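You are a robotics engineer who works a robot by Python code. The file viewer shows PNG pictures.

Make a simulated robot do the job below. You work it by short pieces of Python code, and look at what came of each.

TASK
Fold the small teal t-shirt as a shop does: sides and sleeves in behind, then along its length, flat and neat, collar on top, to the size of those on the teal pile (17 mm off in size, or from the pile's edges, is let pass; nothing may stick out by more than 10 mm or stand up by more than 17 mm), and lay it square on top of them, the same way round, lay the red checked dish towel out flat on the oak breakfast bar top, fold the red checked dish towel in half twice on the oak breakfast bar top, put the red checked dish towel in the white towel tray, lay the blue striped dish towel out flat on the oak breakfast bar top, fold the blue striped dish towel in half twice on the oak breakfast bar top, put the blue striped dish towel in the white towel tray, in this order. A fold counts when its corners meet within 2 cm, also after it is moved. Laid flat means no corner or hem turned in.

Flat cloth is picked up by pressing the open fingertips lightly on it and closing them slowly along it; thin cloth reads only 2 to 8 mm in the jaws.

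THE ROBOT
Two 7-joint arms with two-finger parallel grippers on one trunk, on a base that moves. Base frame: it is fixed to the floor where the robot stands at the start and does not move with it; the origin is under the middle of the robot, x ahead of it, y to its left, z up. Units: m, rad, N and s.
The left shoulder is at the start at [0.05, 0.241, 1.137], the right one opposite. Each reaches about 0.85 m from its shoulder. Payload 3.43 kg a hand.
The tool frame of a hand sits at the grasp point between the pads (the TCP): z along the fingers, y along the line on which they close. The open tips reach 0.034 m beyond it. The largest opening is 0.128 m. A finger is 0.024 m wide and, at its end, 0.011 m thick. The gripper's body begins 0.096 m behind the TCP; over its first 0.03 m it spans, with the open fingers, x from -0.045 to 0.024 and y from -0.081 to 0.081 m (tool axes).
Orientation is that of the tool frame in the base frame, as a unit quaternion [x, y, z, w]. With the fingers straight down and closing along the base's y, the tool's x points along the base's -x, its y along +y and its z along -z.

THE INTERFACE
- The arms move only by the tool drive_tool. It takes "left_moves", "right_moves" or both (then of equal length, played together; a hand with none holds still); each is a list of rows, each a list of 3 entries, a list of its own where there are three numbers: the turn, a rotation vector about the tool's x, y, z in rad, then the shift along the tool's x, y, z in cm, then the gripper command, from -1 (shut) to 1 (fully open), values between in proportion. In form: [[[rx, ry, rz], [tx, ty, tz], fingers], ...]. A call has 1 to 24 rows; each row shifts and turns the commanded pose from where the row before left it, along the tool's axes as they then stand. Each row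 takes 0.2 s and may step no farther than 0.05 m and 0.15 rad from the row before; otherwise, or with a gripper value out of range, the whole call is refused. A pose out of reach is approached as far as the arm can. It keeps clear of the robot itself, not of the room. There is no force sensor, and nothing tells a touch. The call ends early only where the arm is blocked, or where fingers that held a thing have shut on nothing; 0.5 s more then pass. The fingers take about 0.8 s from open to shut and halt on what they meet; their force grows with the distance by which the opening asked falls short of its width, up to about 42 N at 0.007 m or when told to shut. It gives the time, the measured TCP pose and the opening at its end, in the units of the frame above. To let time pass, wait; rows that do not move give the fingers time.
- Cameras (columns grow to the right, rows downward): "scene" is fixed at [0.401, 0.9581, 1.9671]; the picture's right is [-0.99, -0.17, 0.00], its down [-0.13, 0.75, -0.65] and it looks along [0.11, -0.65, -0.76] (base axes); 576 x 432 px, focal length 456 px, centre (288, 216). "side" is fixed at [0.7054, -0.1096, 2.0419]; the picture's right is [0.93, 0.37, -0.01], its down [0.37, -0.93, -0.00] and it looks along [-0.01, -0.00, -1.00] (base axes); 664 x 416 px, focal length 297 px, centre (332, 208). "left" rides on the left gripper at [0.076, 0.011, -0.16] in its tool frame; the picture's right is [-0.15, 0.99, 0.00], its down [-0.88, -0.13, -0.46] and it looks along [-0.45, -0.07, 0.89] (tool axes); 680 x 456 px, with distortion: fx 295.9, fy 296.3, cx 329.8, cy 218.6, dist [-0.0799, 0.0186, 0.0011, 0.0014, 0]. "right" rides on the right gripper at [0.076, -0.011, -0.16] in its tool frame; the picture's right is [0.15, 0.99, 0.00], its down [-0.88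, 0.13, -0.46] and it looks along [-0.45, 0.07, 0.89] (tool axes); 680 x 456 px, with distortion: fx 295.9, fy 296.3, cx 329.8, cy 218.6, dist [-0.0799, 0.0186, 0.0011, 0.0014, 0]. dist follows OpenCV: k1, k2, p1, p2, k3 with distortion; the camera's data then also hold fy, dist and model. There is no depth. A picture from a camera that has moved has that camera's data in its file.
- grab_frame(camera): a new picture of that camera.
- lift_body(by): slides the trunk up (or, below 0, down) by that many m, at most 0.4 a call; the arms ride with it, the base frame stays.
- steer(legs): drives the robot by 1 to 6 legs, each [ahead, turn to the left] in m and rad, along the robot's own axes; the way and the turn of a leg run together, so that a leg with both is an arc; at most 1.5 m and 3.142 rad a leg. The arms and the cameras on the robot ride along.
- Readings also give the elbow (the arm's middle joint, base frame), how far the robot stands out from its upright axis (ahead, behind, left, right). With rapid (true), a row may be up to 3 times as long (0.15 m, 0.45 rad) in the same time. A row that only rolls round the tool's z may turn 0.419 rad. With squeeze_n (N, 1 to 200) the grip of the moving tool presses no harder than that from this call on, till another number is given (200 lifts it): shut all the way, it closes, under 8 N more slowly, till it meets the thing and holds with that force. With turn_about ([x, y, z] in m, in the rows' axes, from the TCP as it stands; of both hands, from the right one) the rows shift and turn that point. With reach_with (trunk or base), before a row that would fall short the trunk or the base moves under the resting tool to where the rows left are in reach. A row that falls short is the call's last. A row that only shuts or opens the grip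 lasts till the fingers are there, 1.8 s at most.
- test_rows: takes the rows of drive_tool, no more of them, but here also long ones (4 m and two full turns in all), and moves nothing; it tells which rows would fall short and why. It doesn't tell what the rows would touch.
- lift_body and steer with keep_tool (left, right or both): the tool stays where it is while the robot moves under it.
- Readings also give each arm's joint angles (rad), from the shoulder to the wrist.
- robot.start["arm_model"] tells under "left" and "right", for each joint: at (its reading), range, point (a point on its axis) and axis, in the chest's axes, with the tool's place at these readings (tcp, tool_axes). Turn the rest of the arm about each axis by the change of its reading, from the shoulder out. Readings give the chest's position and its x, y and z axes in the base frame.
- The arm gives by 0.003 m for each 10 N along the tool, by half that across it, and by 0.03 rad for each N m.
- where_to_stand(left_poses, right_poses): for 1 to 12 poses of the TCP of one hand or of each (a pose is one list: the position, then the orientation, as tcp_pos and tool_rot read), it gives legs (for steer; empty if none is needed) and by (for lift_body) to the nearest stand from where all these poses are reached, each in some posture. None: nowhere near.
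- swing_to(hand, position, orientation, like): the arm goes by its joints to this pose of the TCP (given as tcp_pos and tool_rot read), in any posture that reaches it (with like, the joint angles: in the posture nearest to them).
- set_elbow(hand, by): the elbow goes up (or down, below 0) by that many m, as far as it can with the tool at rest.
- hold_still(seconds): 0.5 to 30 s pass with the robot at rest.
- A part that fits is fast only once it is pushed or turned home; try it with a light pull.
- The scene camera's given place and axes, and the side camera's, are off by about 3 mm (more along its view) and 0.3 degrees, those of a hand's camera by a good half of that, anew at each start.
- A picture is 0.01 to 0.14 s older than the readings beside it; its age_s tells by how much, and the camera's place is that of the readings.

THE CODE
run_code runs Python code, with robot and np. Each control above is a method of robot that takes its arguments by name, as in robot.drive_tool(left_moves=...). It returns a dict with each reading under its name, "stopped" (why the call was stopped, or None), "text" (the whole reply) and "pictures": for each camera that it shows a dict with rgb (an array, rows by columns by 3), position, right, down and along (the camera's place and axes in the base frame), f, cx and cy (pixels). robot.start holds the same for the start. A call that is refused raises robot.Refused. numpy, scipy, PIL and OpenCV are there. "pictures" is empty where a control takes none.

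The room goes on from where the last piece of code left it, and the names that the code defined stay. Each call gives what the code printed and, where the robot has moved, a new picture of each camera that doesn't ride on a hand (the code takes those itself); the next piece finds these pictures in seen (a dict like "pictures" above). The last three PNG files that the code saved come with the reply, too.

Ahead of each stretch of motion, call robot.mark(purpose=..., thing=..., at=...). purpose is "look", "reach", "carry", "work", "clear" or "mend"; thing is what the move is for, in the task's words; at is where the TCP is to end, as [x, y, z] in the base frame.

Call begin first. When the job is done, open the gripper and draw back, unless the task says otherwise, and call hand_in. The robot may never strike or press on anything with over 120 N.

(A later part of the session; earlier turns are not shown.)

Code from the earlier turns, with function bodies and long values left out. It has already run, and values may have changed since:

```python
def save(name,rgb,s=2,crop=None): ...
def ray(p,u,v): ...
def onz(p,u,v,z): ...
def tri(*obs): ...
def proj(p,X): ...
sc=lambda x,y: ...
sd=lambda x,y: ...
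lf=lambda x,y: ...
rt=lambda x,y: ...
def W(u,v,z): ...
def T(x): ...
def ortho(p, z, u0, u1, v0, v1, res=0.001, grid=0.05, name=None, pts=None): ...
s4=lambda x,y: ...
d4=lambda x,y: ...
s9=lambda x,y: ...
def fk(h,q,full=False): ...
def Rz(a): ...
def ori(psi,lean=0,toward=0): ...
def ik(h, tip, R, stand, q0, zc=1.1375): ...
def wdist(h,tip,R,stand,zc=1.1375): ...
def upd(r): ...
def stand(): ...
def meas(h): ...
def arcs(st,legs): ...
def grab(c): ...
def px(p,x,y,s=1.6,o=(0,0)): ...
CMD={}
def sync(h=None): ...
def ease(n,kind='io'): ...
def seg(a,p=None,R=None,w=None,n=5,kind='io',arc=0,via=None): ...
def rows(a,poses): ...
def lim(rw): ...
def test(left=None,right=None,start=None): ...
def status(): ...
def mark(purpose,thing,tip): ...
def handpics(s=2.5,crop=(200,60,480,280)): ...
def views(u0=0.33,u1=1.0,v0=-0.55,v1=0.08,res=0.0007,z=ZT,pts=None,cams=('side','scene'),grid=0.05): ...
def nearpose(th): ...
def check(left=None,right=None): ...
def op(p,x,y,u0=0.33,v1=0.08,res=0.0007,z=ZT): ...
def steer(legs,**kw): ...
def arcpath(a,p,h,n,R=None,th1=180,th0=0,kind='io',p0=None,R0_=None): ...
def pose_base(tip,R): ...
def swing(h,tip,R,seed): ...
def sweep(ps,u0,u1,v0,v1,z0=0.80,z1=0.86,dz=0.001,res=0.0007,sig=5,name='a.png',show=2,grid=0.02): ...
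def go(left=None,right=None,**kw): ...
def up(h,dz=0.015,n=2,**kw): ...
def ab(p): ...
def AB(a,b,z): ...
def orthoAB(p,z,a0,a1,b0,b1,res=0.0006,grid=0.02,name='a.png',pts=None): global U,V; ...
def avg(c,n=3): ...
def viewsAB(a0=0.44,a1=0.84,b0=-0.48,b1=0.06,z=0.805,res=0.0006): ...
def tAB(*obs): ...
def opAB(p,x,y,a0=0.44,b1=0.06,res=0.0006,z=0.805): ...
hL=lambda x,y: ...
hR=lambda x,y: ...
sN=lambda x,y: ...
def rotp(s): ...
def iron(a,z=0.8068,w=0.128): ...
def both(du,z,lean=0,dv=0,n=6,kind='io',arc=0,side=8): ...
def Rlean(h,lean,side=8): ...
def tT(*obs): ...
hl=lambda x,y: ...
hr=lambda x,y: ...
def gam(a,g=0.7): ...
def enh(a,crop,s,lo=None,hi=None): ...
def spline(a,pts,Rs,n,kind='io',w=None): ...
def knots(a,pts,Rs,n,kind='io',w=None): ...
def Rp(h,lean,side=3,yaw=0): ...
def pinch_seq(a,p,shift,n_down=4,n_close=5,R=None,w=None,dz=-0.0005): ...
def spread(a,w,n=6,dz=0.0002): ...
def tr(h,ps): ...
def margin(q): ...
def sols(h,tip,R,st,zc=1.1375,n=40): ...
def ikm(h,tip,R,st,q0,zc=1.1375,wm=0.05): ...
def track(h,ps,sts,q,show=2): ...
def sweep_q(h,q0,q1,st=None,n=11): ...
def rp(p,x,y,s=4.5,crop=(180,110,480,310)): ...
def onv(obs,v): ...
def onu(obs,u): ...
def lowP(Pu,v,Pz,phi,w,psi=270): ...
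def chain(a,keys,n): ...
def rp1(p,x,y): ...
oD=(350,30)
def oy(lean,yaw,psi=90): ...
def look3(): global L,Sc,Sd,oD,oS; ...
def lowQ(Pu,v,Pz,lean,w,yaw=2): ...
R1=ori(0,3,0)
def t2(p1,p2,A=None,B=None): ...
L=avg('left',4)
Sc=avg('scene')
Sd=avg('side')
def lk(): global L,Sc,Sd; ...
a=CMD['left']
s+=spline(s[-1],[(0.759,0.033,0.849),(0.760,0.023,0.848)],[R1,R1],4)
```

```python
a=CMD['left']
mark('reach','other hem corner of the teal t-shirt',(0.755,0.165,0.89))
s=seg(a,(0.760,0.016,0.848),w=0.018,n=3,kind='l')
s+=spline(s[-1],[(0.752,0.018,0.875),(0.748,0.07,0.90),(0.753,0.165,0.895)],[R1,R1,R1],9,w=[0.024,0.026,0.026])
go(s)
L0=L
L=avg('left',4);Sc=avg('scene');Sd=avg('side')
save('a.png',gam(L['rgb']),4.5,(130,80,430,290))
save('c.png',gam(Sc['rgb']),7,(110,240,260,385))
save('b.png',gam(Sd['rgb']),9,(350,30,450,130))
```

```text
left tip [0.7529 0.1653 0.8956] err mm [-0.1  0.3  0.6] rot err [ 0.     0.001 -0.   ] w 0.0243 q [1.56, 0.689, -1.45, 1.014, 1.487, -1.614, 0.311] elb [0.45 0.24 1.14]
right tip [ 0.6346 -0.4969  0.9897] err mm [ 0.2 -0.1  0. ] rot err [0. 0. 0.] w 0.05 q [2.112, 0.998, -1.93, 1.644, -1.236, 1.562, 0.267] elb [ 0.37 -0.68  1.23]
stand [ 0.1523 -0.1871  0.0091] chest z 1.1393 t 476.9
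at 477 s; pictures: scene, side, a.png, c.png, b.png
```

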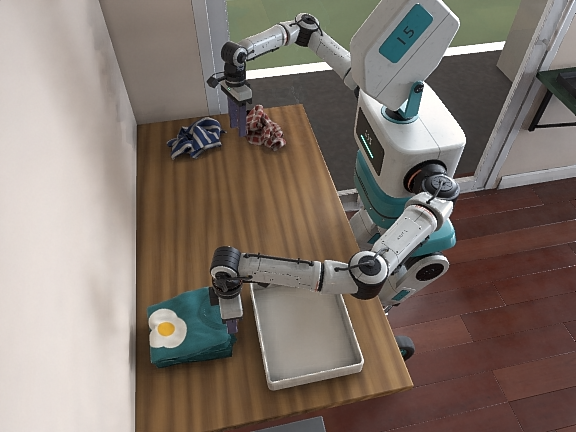

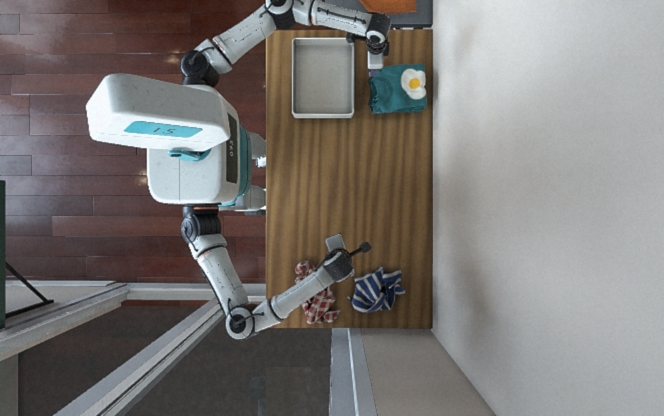

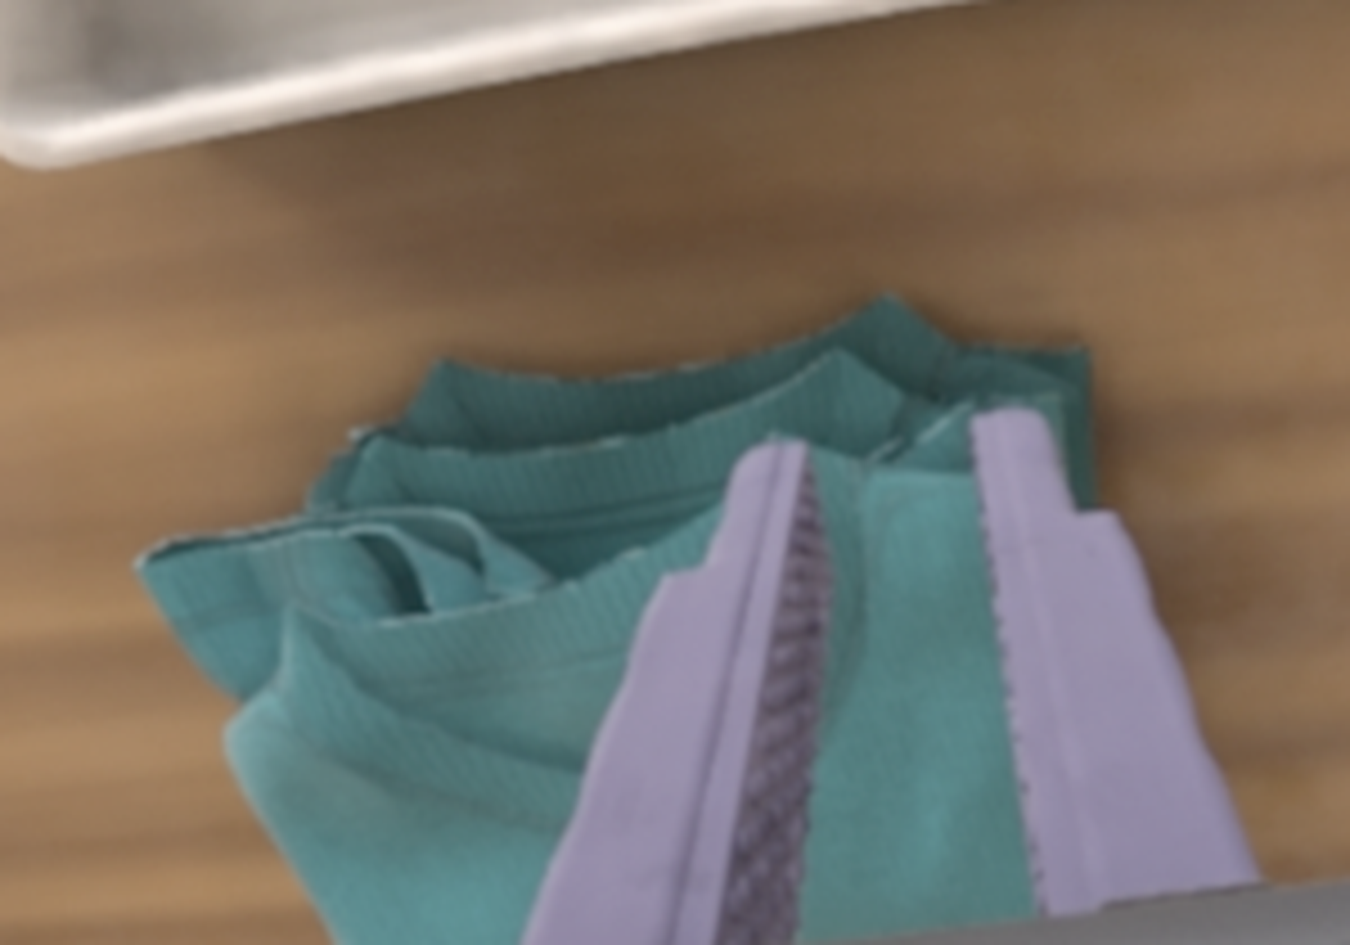

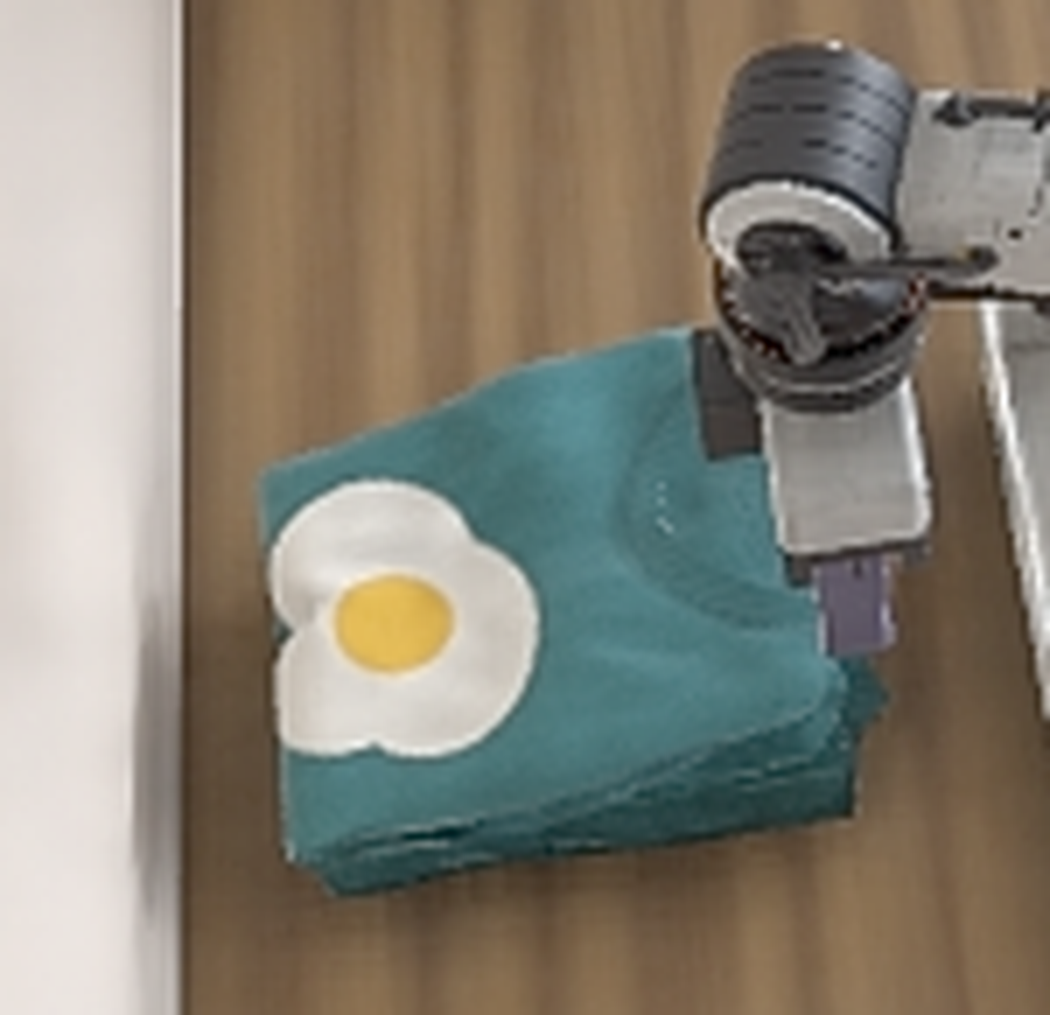

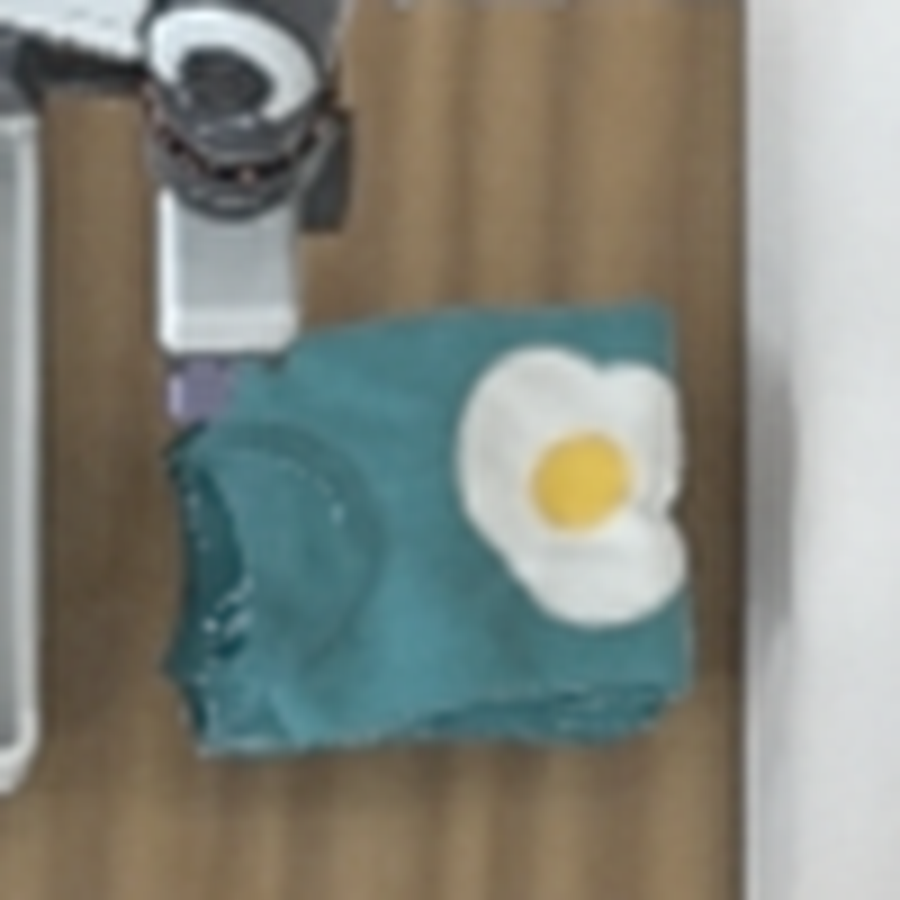

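```python
def t3(p1,p2): return tT(px(L0,*p1,4,(220,80)),px(L,*p2,4.5,(130,80)))
print('lower collar tip -v',t3((638,252),(443,358)))
print('lower collar tip +v',t3((1128,188),(888,292)))
print('upper collar tip -v',t3((603,335),(378,435)))
print('upper collar tip +v',t3((1130,243),(840,348)))
print('lower corner +v',t3((1298,255),(1090,348)))
print('upper hem corner +v',t3((1318,302),(1060,398)))
print('my collar tip +v',t3((1140,328),(772,435)))
print('my collar base +v',t3((1228,372),(868,472)))
print('my hem corner +v',t3((1290,310),(970,402)))
print('pleat',t3((820,500),(552,582)))
print('pleat b',t3((762,512),(487,590)))
print('pleat top',t3((745,428),(468,515)))
oL=(130,80)
for nm,p1,p2 in [('-v hem corner',(140,565),(205,750)),('-v shoulder',(226,740),(297,742)),('-v collar tip',(292,605),(268,680))]:
    print(nm,tT(px(L,*p1,4.5,oL),px(Sd,*p2,9,oD)))
ortho(dict(Sd,rgb=gam(Sd['rgb'])),0.86,0.70,1.02,-0.03,0.26,0.0003,0.02,name='b.png')
```

```text
lower collar tip -v (array([0.7445, 0.0654, 0.8056]), [0.0005, 0.0005])
lower collar tip +v (array([0.7449, 0.1643, 0.8054]), [0.0007, 0.0007])
upper collar tip -v (array([0.7528, 0.0549, 0.8267]), [0.0003, 0.0003])
upper collar tip +v (array([0.7489, 0.154 , 0.8268]), [0.0007, 0.0007])
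lower corner +v (array([0.7654, 0.2066, 0.8003]), [0.0007, 0.0007])
upper hem corner +v (array([0.7677, 0.1973, 0.8217]), [0.0009, 0.0009])
my collar tip +v (array([0.754 , 0.1414, 0.8556]), [0.0009, 0.0009])
my collar base +v (array([0.7638, 0.1578, 0.8562]), [0.0009, 0.0009])
my hem corner +v (array([0.7599, 0.1784, 0.8399]), [0.0, 0.0])
pleat (array([0.782 , 0.0899, 0.8482]), [0.0002, 0.0002])
pleat b (array([0.7798, 0.078 , 0.853 ]), [0.0001, 0.0001])
pleat top (array([0.7658, 0.0767, 0.8469]), [0.0001, 0.0001])
-v hem corner (array([0.7595, 0.0148, 0.8606]), [0.0007, 0.0007])
-v shoulder (array([0.7995, 0.0174, 0.8633]), [0.0008, 0.0008])
-v collar tip (array([0.7803, 0.0428, 0.8603]), [0.0066, 0.0066])
at 477 s; pictures: b.png
```

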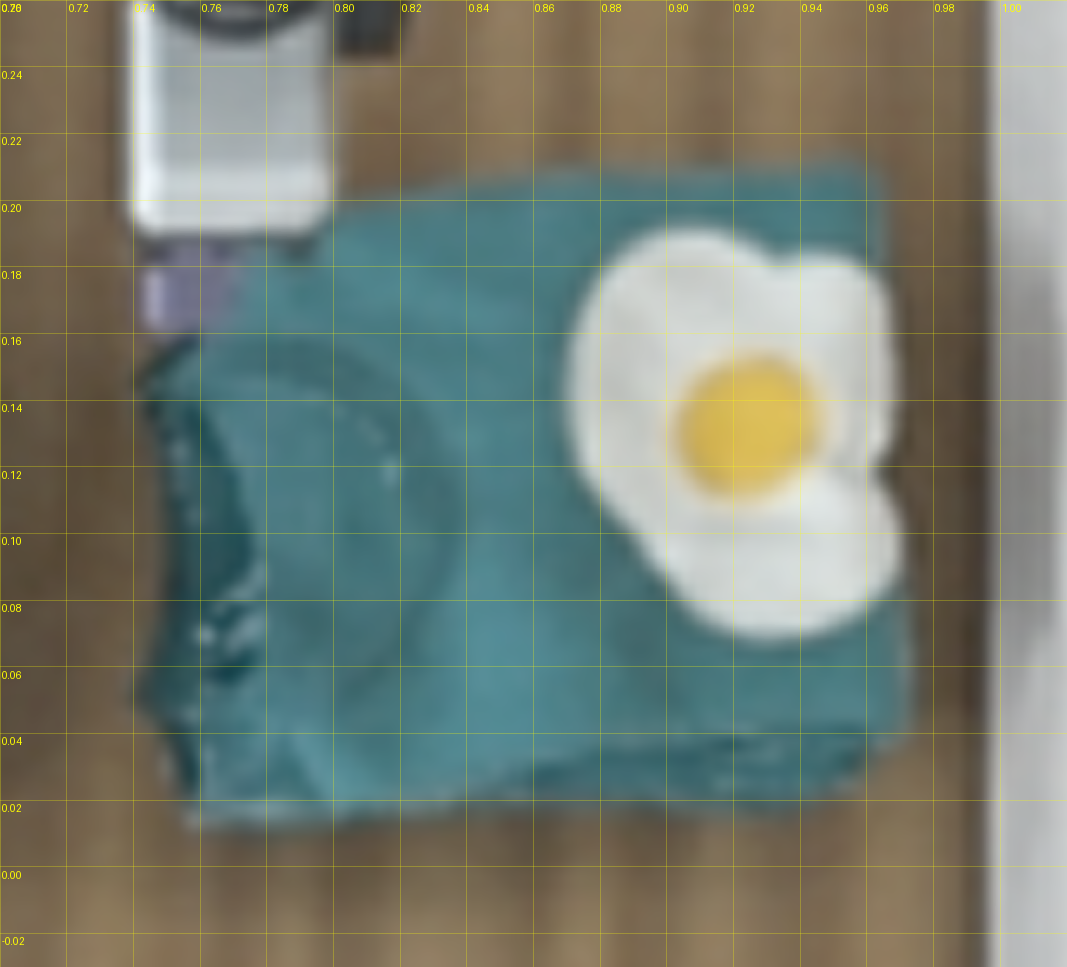

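```python
a=CMD['left']
R2=ori(0,14,270)
mark('reach','other hem corner of the teal t-shirt',(0.772,0.178,0.845))
s=spline(a,[(0.768,0.177,0.868),(0.772,0.178,0.845)],[R2,R2],6,w=[0.03,0.03])
go(s)
def lk(crop=(130,80,430,290),s=4.5):
    global L,Sc,Sd
    L=avg('left',4);Sc=avg('scene');Sd=avg('side')
    save('a.png',gam(L['rgb']),s,crop)
    save('c.png',gam(Sc['rgb']),7,(110,240,260,385))
    save('b.png',gam(Sd['rgb']),9,(350,30,450,130))
lk()
```

```text
left tip [0.7718 0.1776 0.8468] err mm [-0.2 -0.4  1.8] rot err [-0.001  0.    -0.004] w 0.0295 q [1.47, 0.513, -1.349, 0.428, 1.62, -1.587, -0.11] elb [0.48 0.19 1.12]
right tip [ 0.6346 -0.497   0.99  ] err mm [ 0.2 -0.1  0.3] rot err [ 0.002 -0.002 -0.   ] w 0.05 q [2.112, 0.998, -1.93, 1.644, -1.236, 1.562, 0.267] elb [ 0.37 -0.68  1.23]
stand [ 0.1523 -0.1872  0.0091] chest z 1.1394 t 478.7
at 479 s; pictures: scene, side, a.png, c.png, b.png
```

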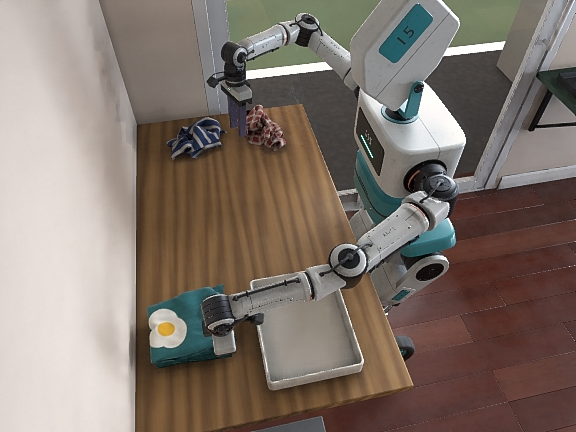

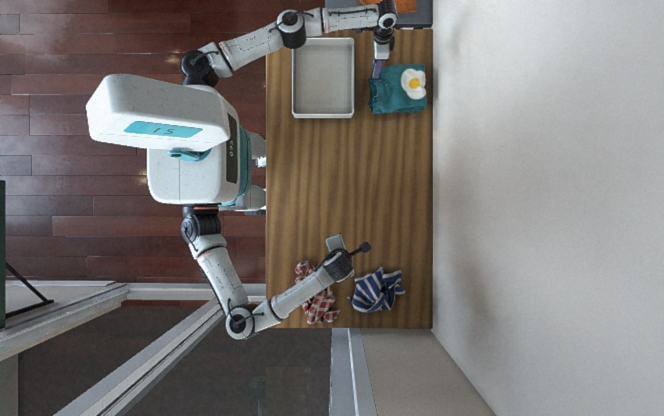

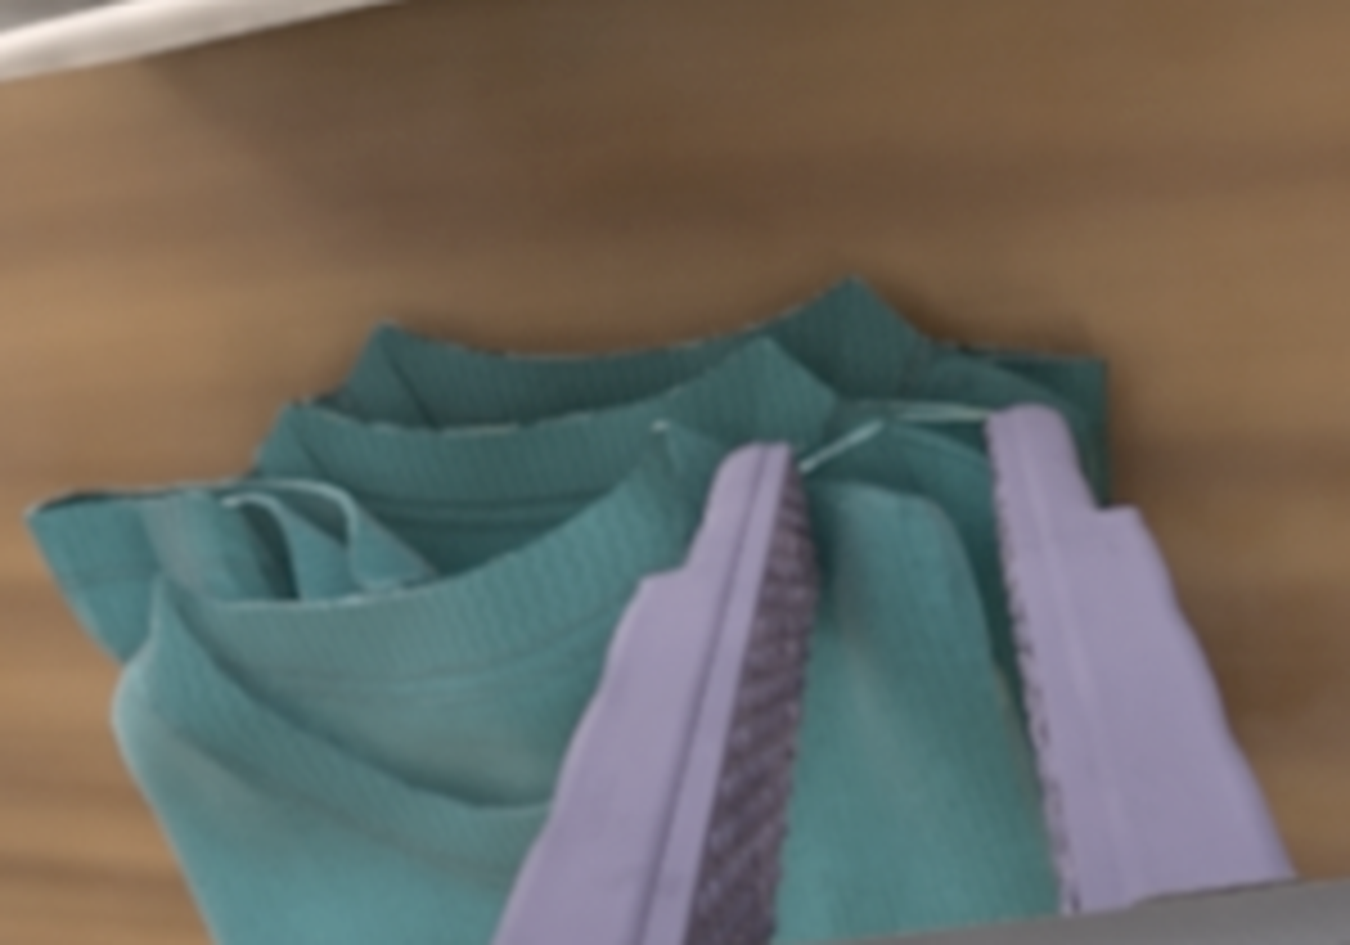

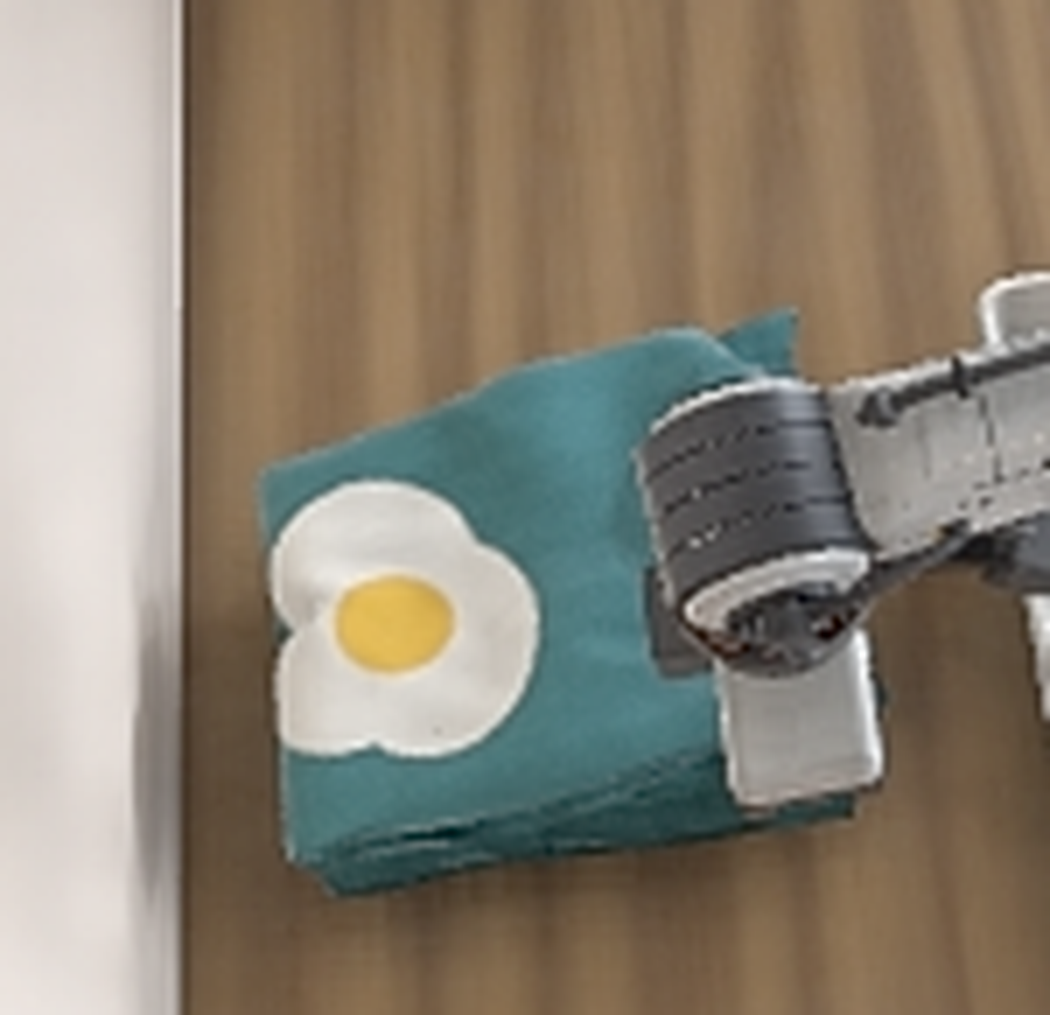

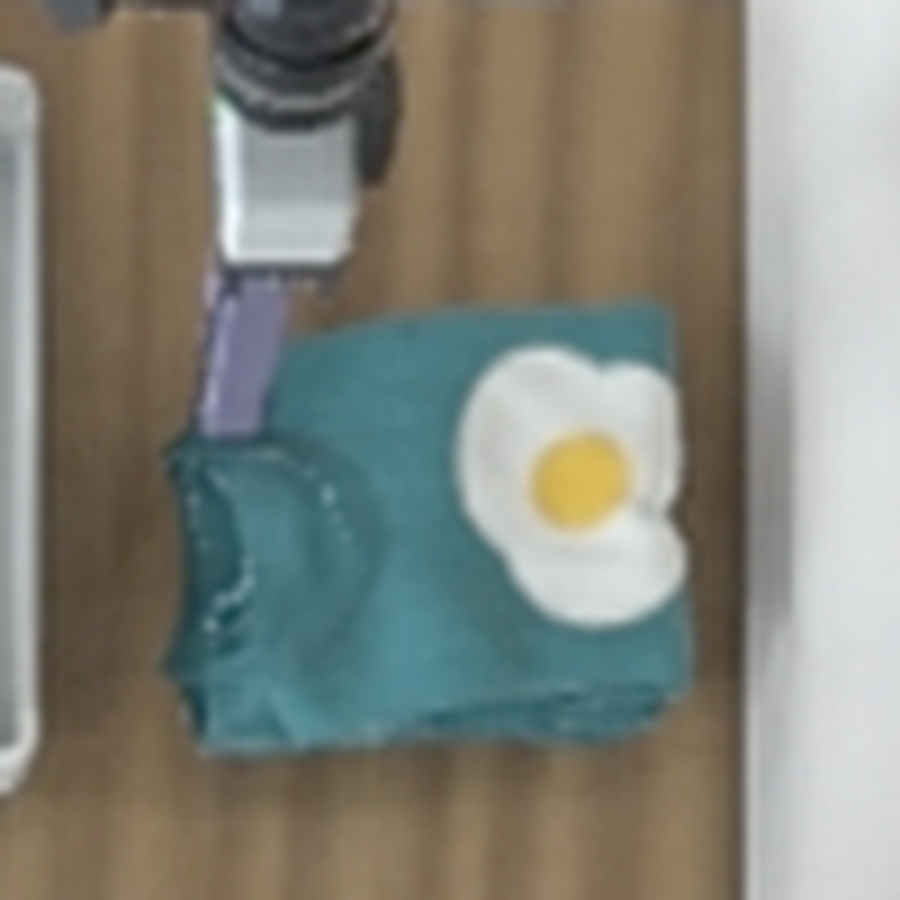

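```python
a=CMD['left']
mark('work','shoulder and hem corner of the teal t-shirt',(0.772,0.185,0.852))
s=seg(a,(0.772,0.1775,0.8415),w=0.029,n=1,kind='l')
s+=seg(s[-1],(0.772,0.1665,0.8435),w=0.0,n=5,kind='l')
s+=[(s[-1][0]+[0,0,0.0003],R2,0.0),(s[-1][0]+[0,0,0.0006],R2,0.0)]
s+=seg(s[-1],(0.772,0.168,0.852),n=2)
go(s);lk()
```

```text
left tip [0.7717 0.1684 0.8536] err mm [-0.3  0.4  1.6] rot err [ 0.002 -0.006  0.001] w 0.003 q [1.468, 0.546, -1.337, 0.525, 1.613, -1.588, -0.038] elb [0.47 0.2  1.12]
right tip [ 0.6346 -0.4969  0.99  ] err mm [ 0.3 -0.   0.3] rot err [ 0.002 -0.002 -0.   ] w 0.05 q [2.112, 0.998, -1.93, 1.644, -1.236, 1.564, 0.267] elb [ 0.37 -0.68  1.23]
stand [ 0.1523 -0.1872  0.0091] chest z 1.1393 t 482.0
at 482 s; pictures: scene, side, a.png, c.png, b.png
```

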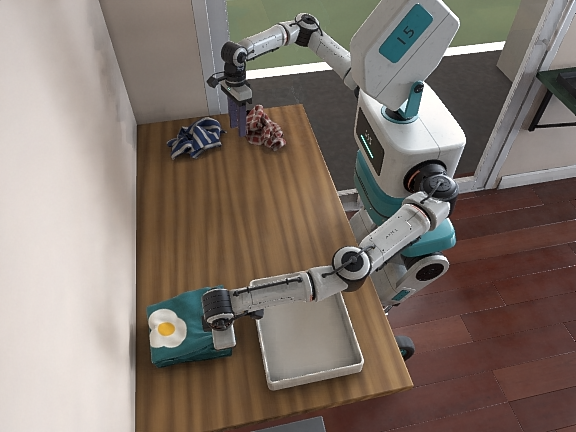

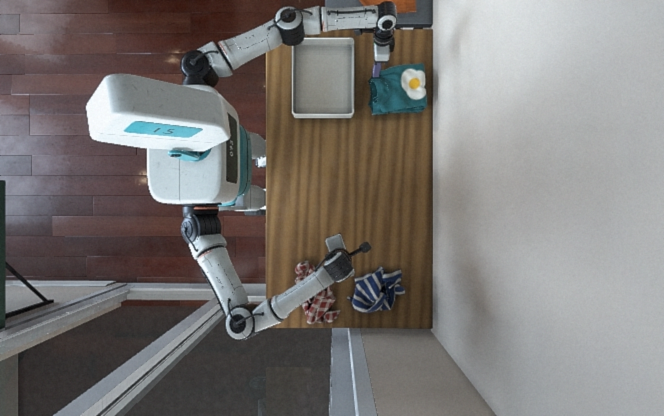

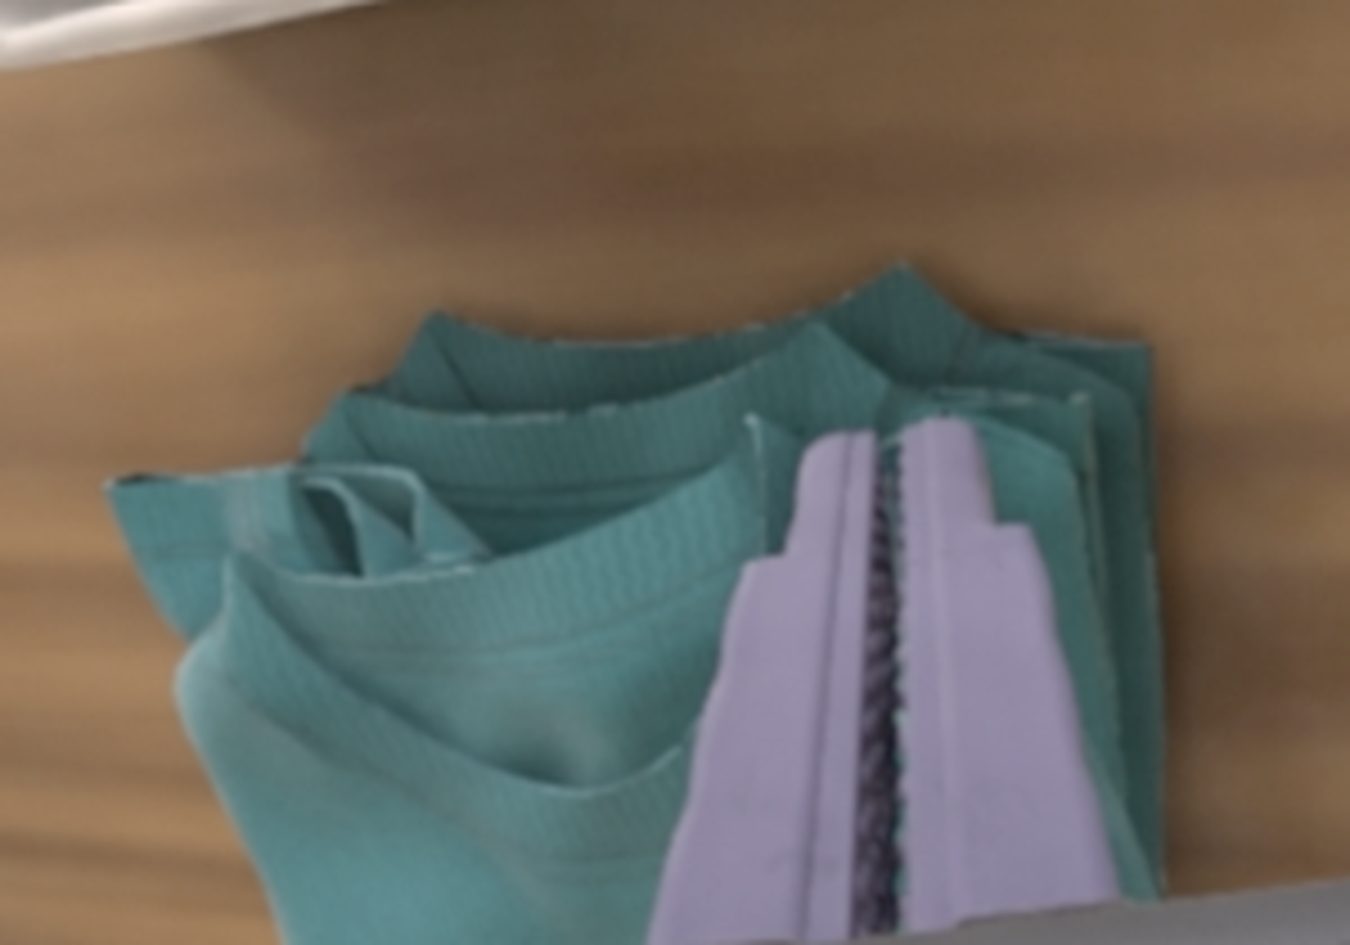

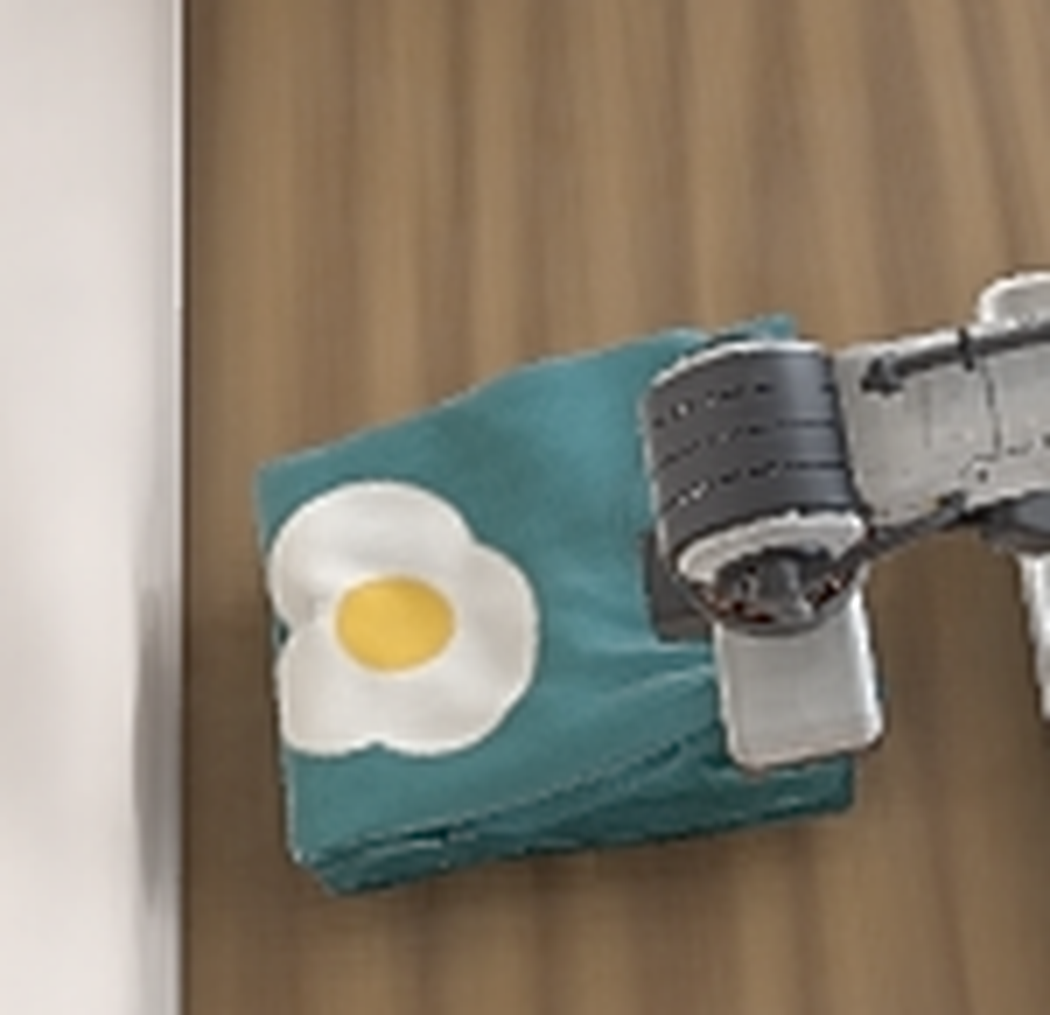

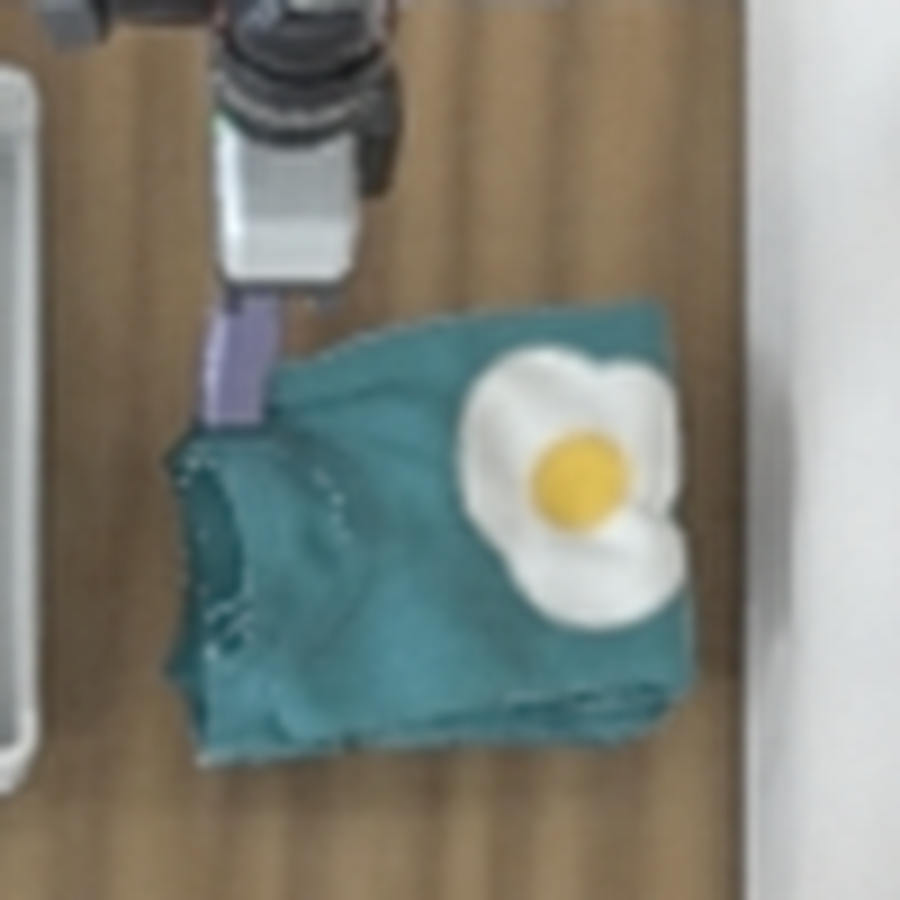

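```python
a=CMD['left']
R3=ori(0,9,270)
s=seg(a,(0.772,0.184,0.851),R3,n=4)
go(s);lk()
```

```text
left tip [0.7713 0.184  0.8526] err mm [-0.7  0.   1.6] rot err [-0.002  0.001  0.005] w 0.003 q [1.482, 0.543, -1.37, 0.536, 1.557, -1.588, -0.017] elb [0.47 0.2  1.12]
right tip [ 0.6346 -0.497   0.99  ] err mm [ 0.2 -0.1  0.3] rot err [ 0.002 -0.002 -0.   ] w 0.05 q [2.112, 0.998, -1.93, 1.644, -1.236, 1.564, 0.267] elb [ 0.37 -0.68  1.23]
stand [ 0.1523 -0.1871  0.0091] chest z 1.1393 t 483.5
at 484 s; pictures: scene, side, a.png, c.png, b.png
```

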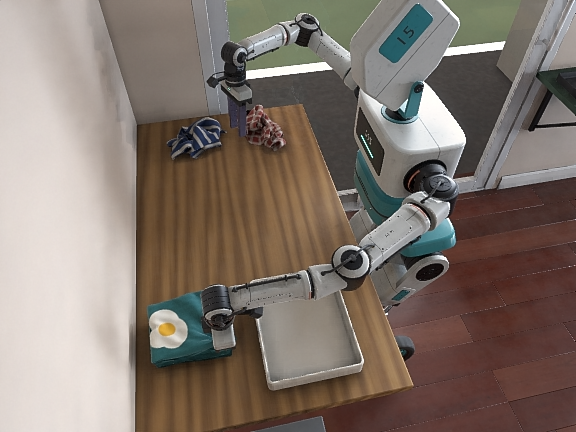

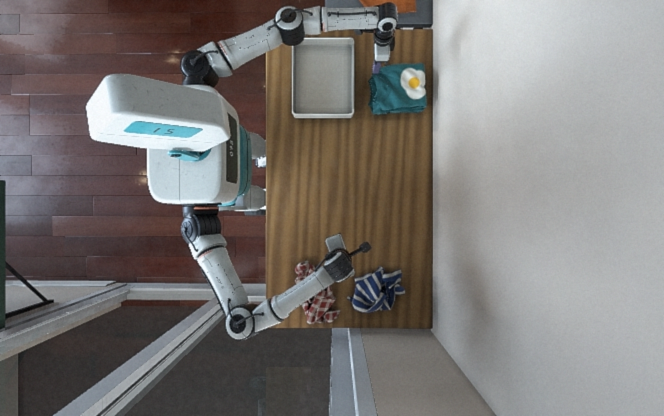

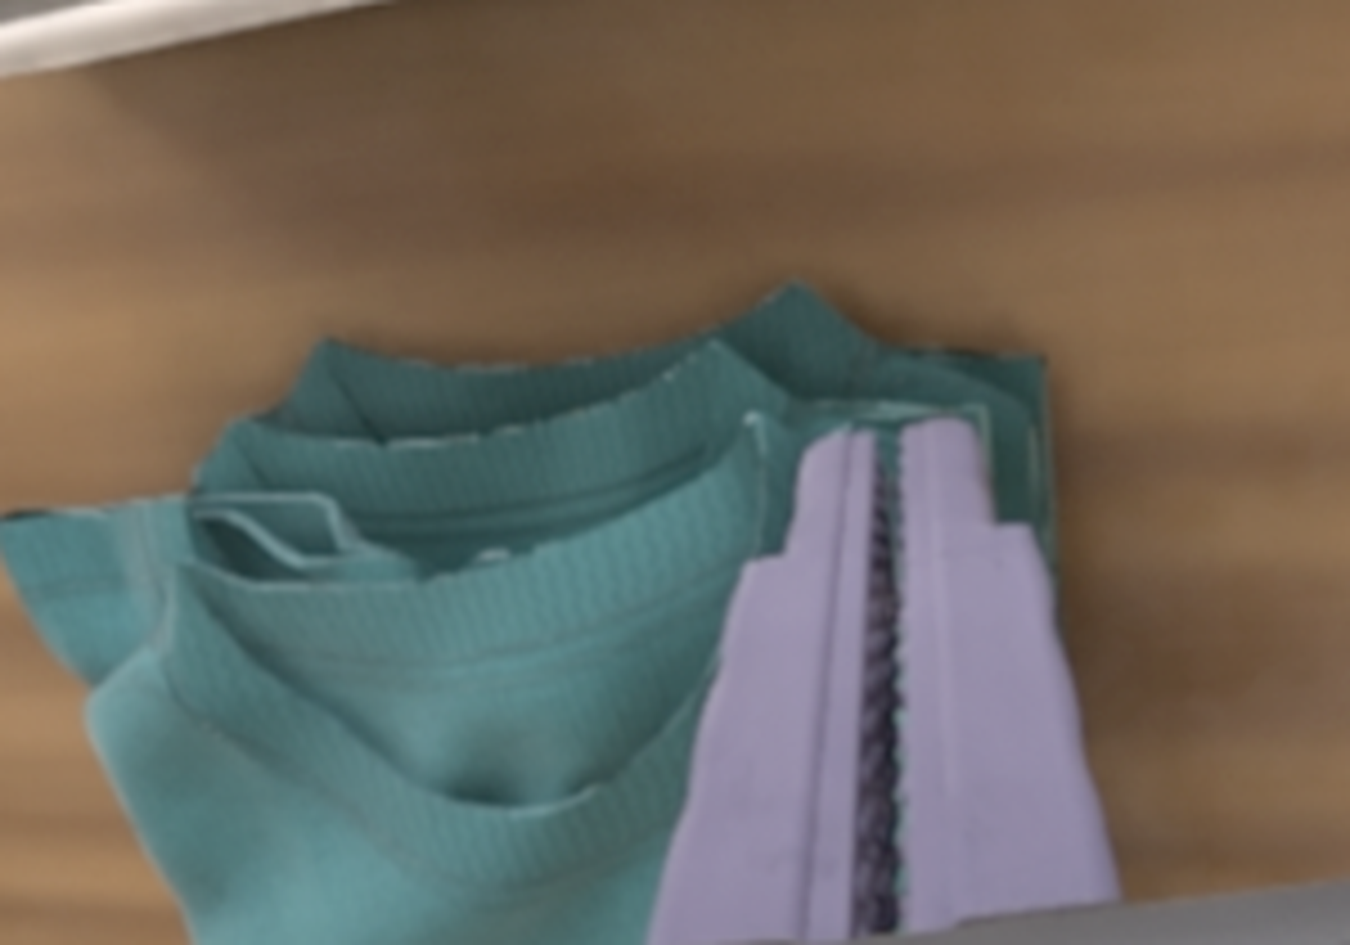

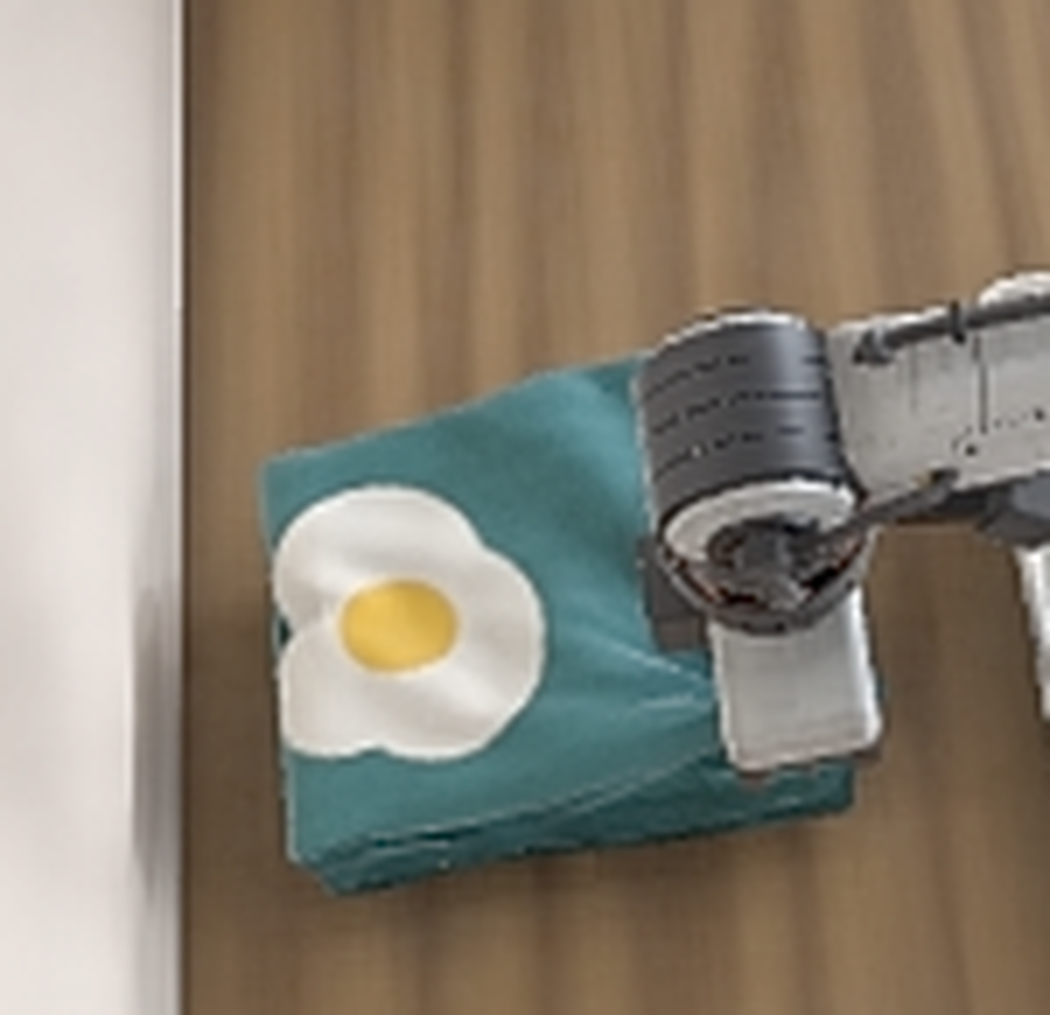

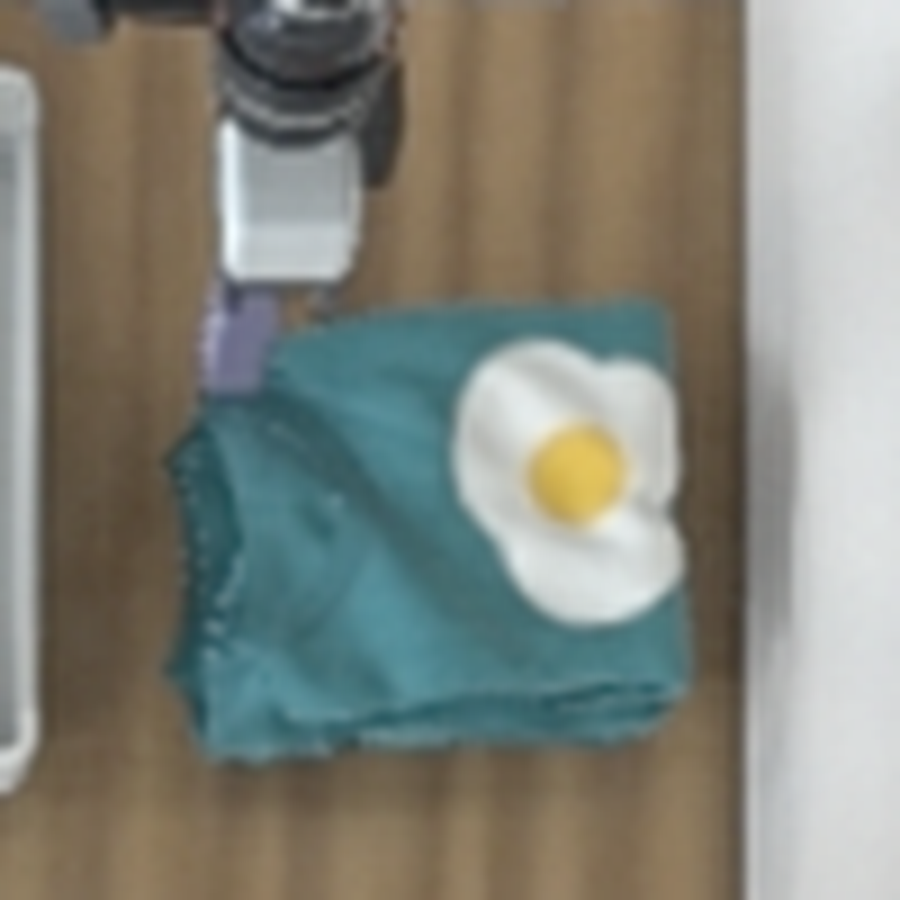

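```python
a=CMD['left']
mark('reach','shoulder of the teal t-shirt',(0.775,0.045,0.90))
s=seg(a,(0.772,0.193,0.850),w=0.020,n=3,kind='l')
R0_=ori(0,2,0)
s+=spline(s[-1],[(0.770,0.199,0.866),(0.762,0.17,0.905),(0.765,0.045,0.905)],[R3,ori(0,3,300),R0_],10,w=[0.026,0.03,0.03])
go(s);lk((200,80,540,300),4)
```

```text
left tip [0.7645 0.0447 0.9069] err mm [-0.5 -0.3  1.9] rot err [ 0.002 -0.006 -0.001] w 0.0289 q [1.606, 0.454, -1.489, 0.981, 1.522, -1.635, 0.515] elb [0.48 0.17 1.15]
right tip [ 0.6346 -0.497   0.9903] err mm [ 0.2 -0.1  0.6] rot err [ 0.002 -0.002 -0.   ] w 0.05 q [2.117, 0.995, -1.927, 1.639, -1.232, 1.571, 0.265] elb [ 0.37 -0.68  1.23]
stand [ 0.1523 -0.1872  0.0091] chest z 1.1359 t 486.6
at 487 s; pictures: scene, side, a.png, c.png, b.png
```

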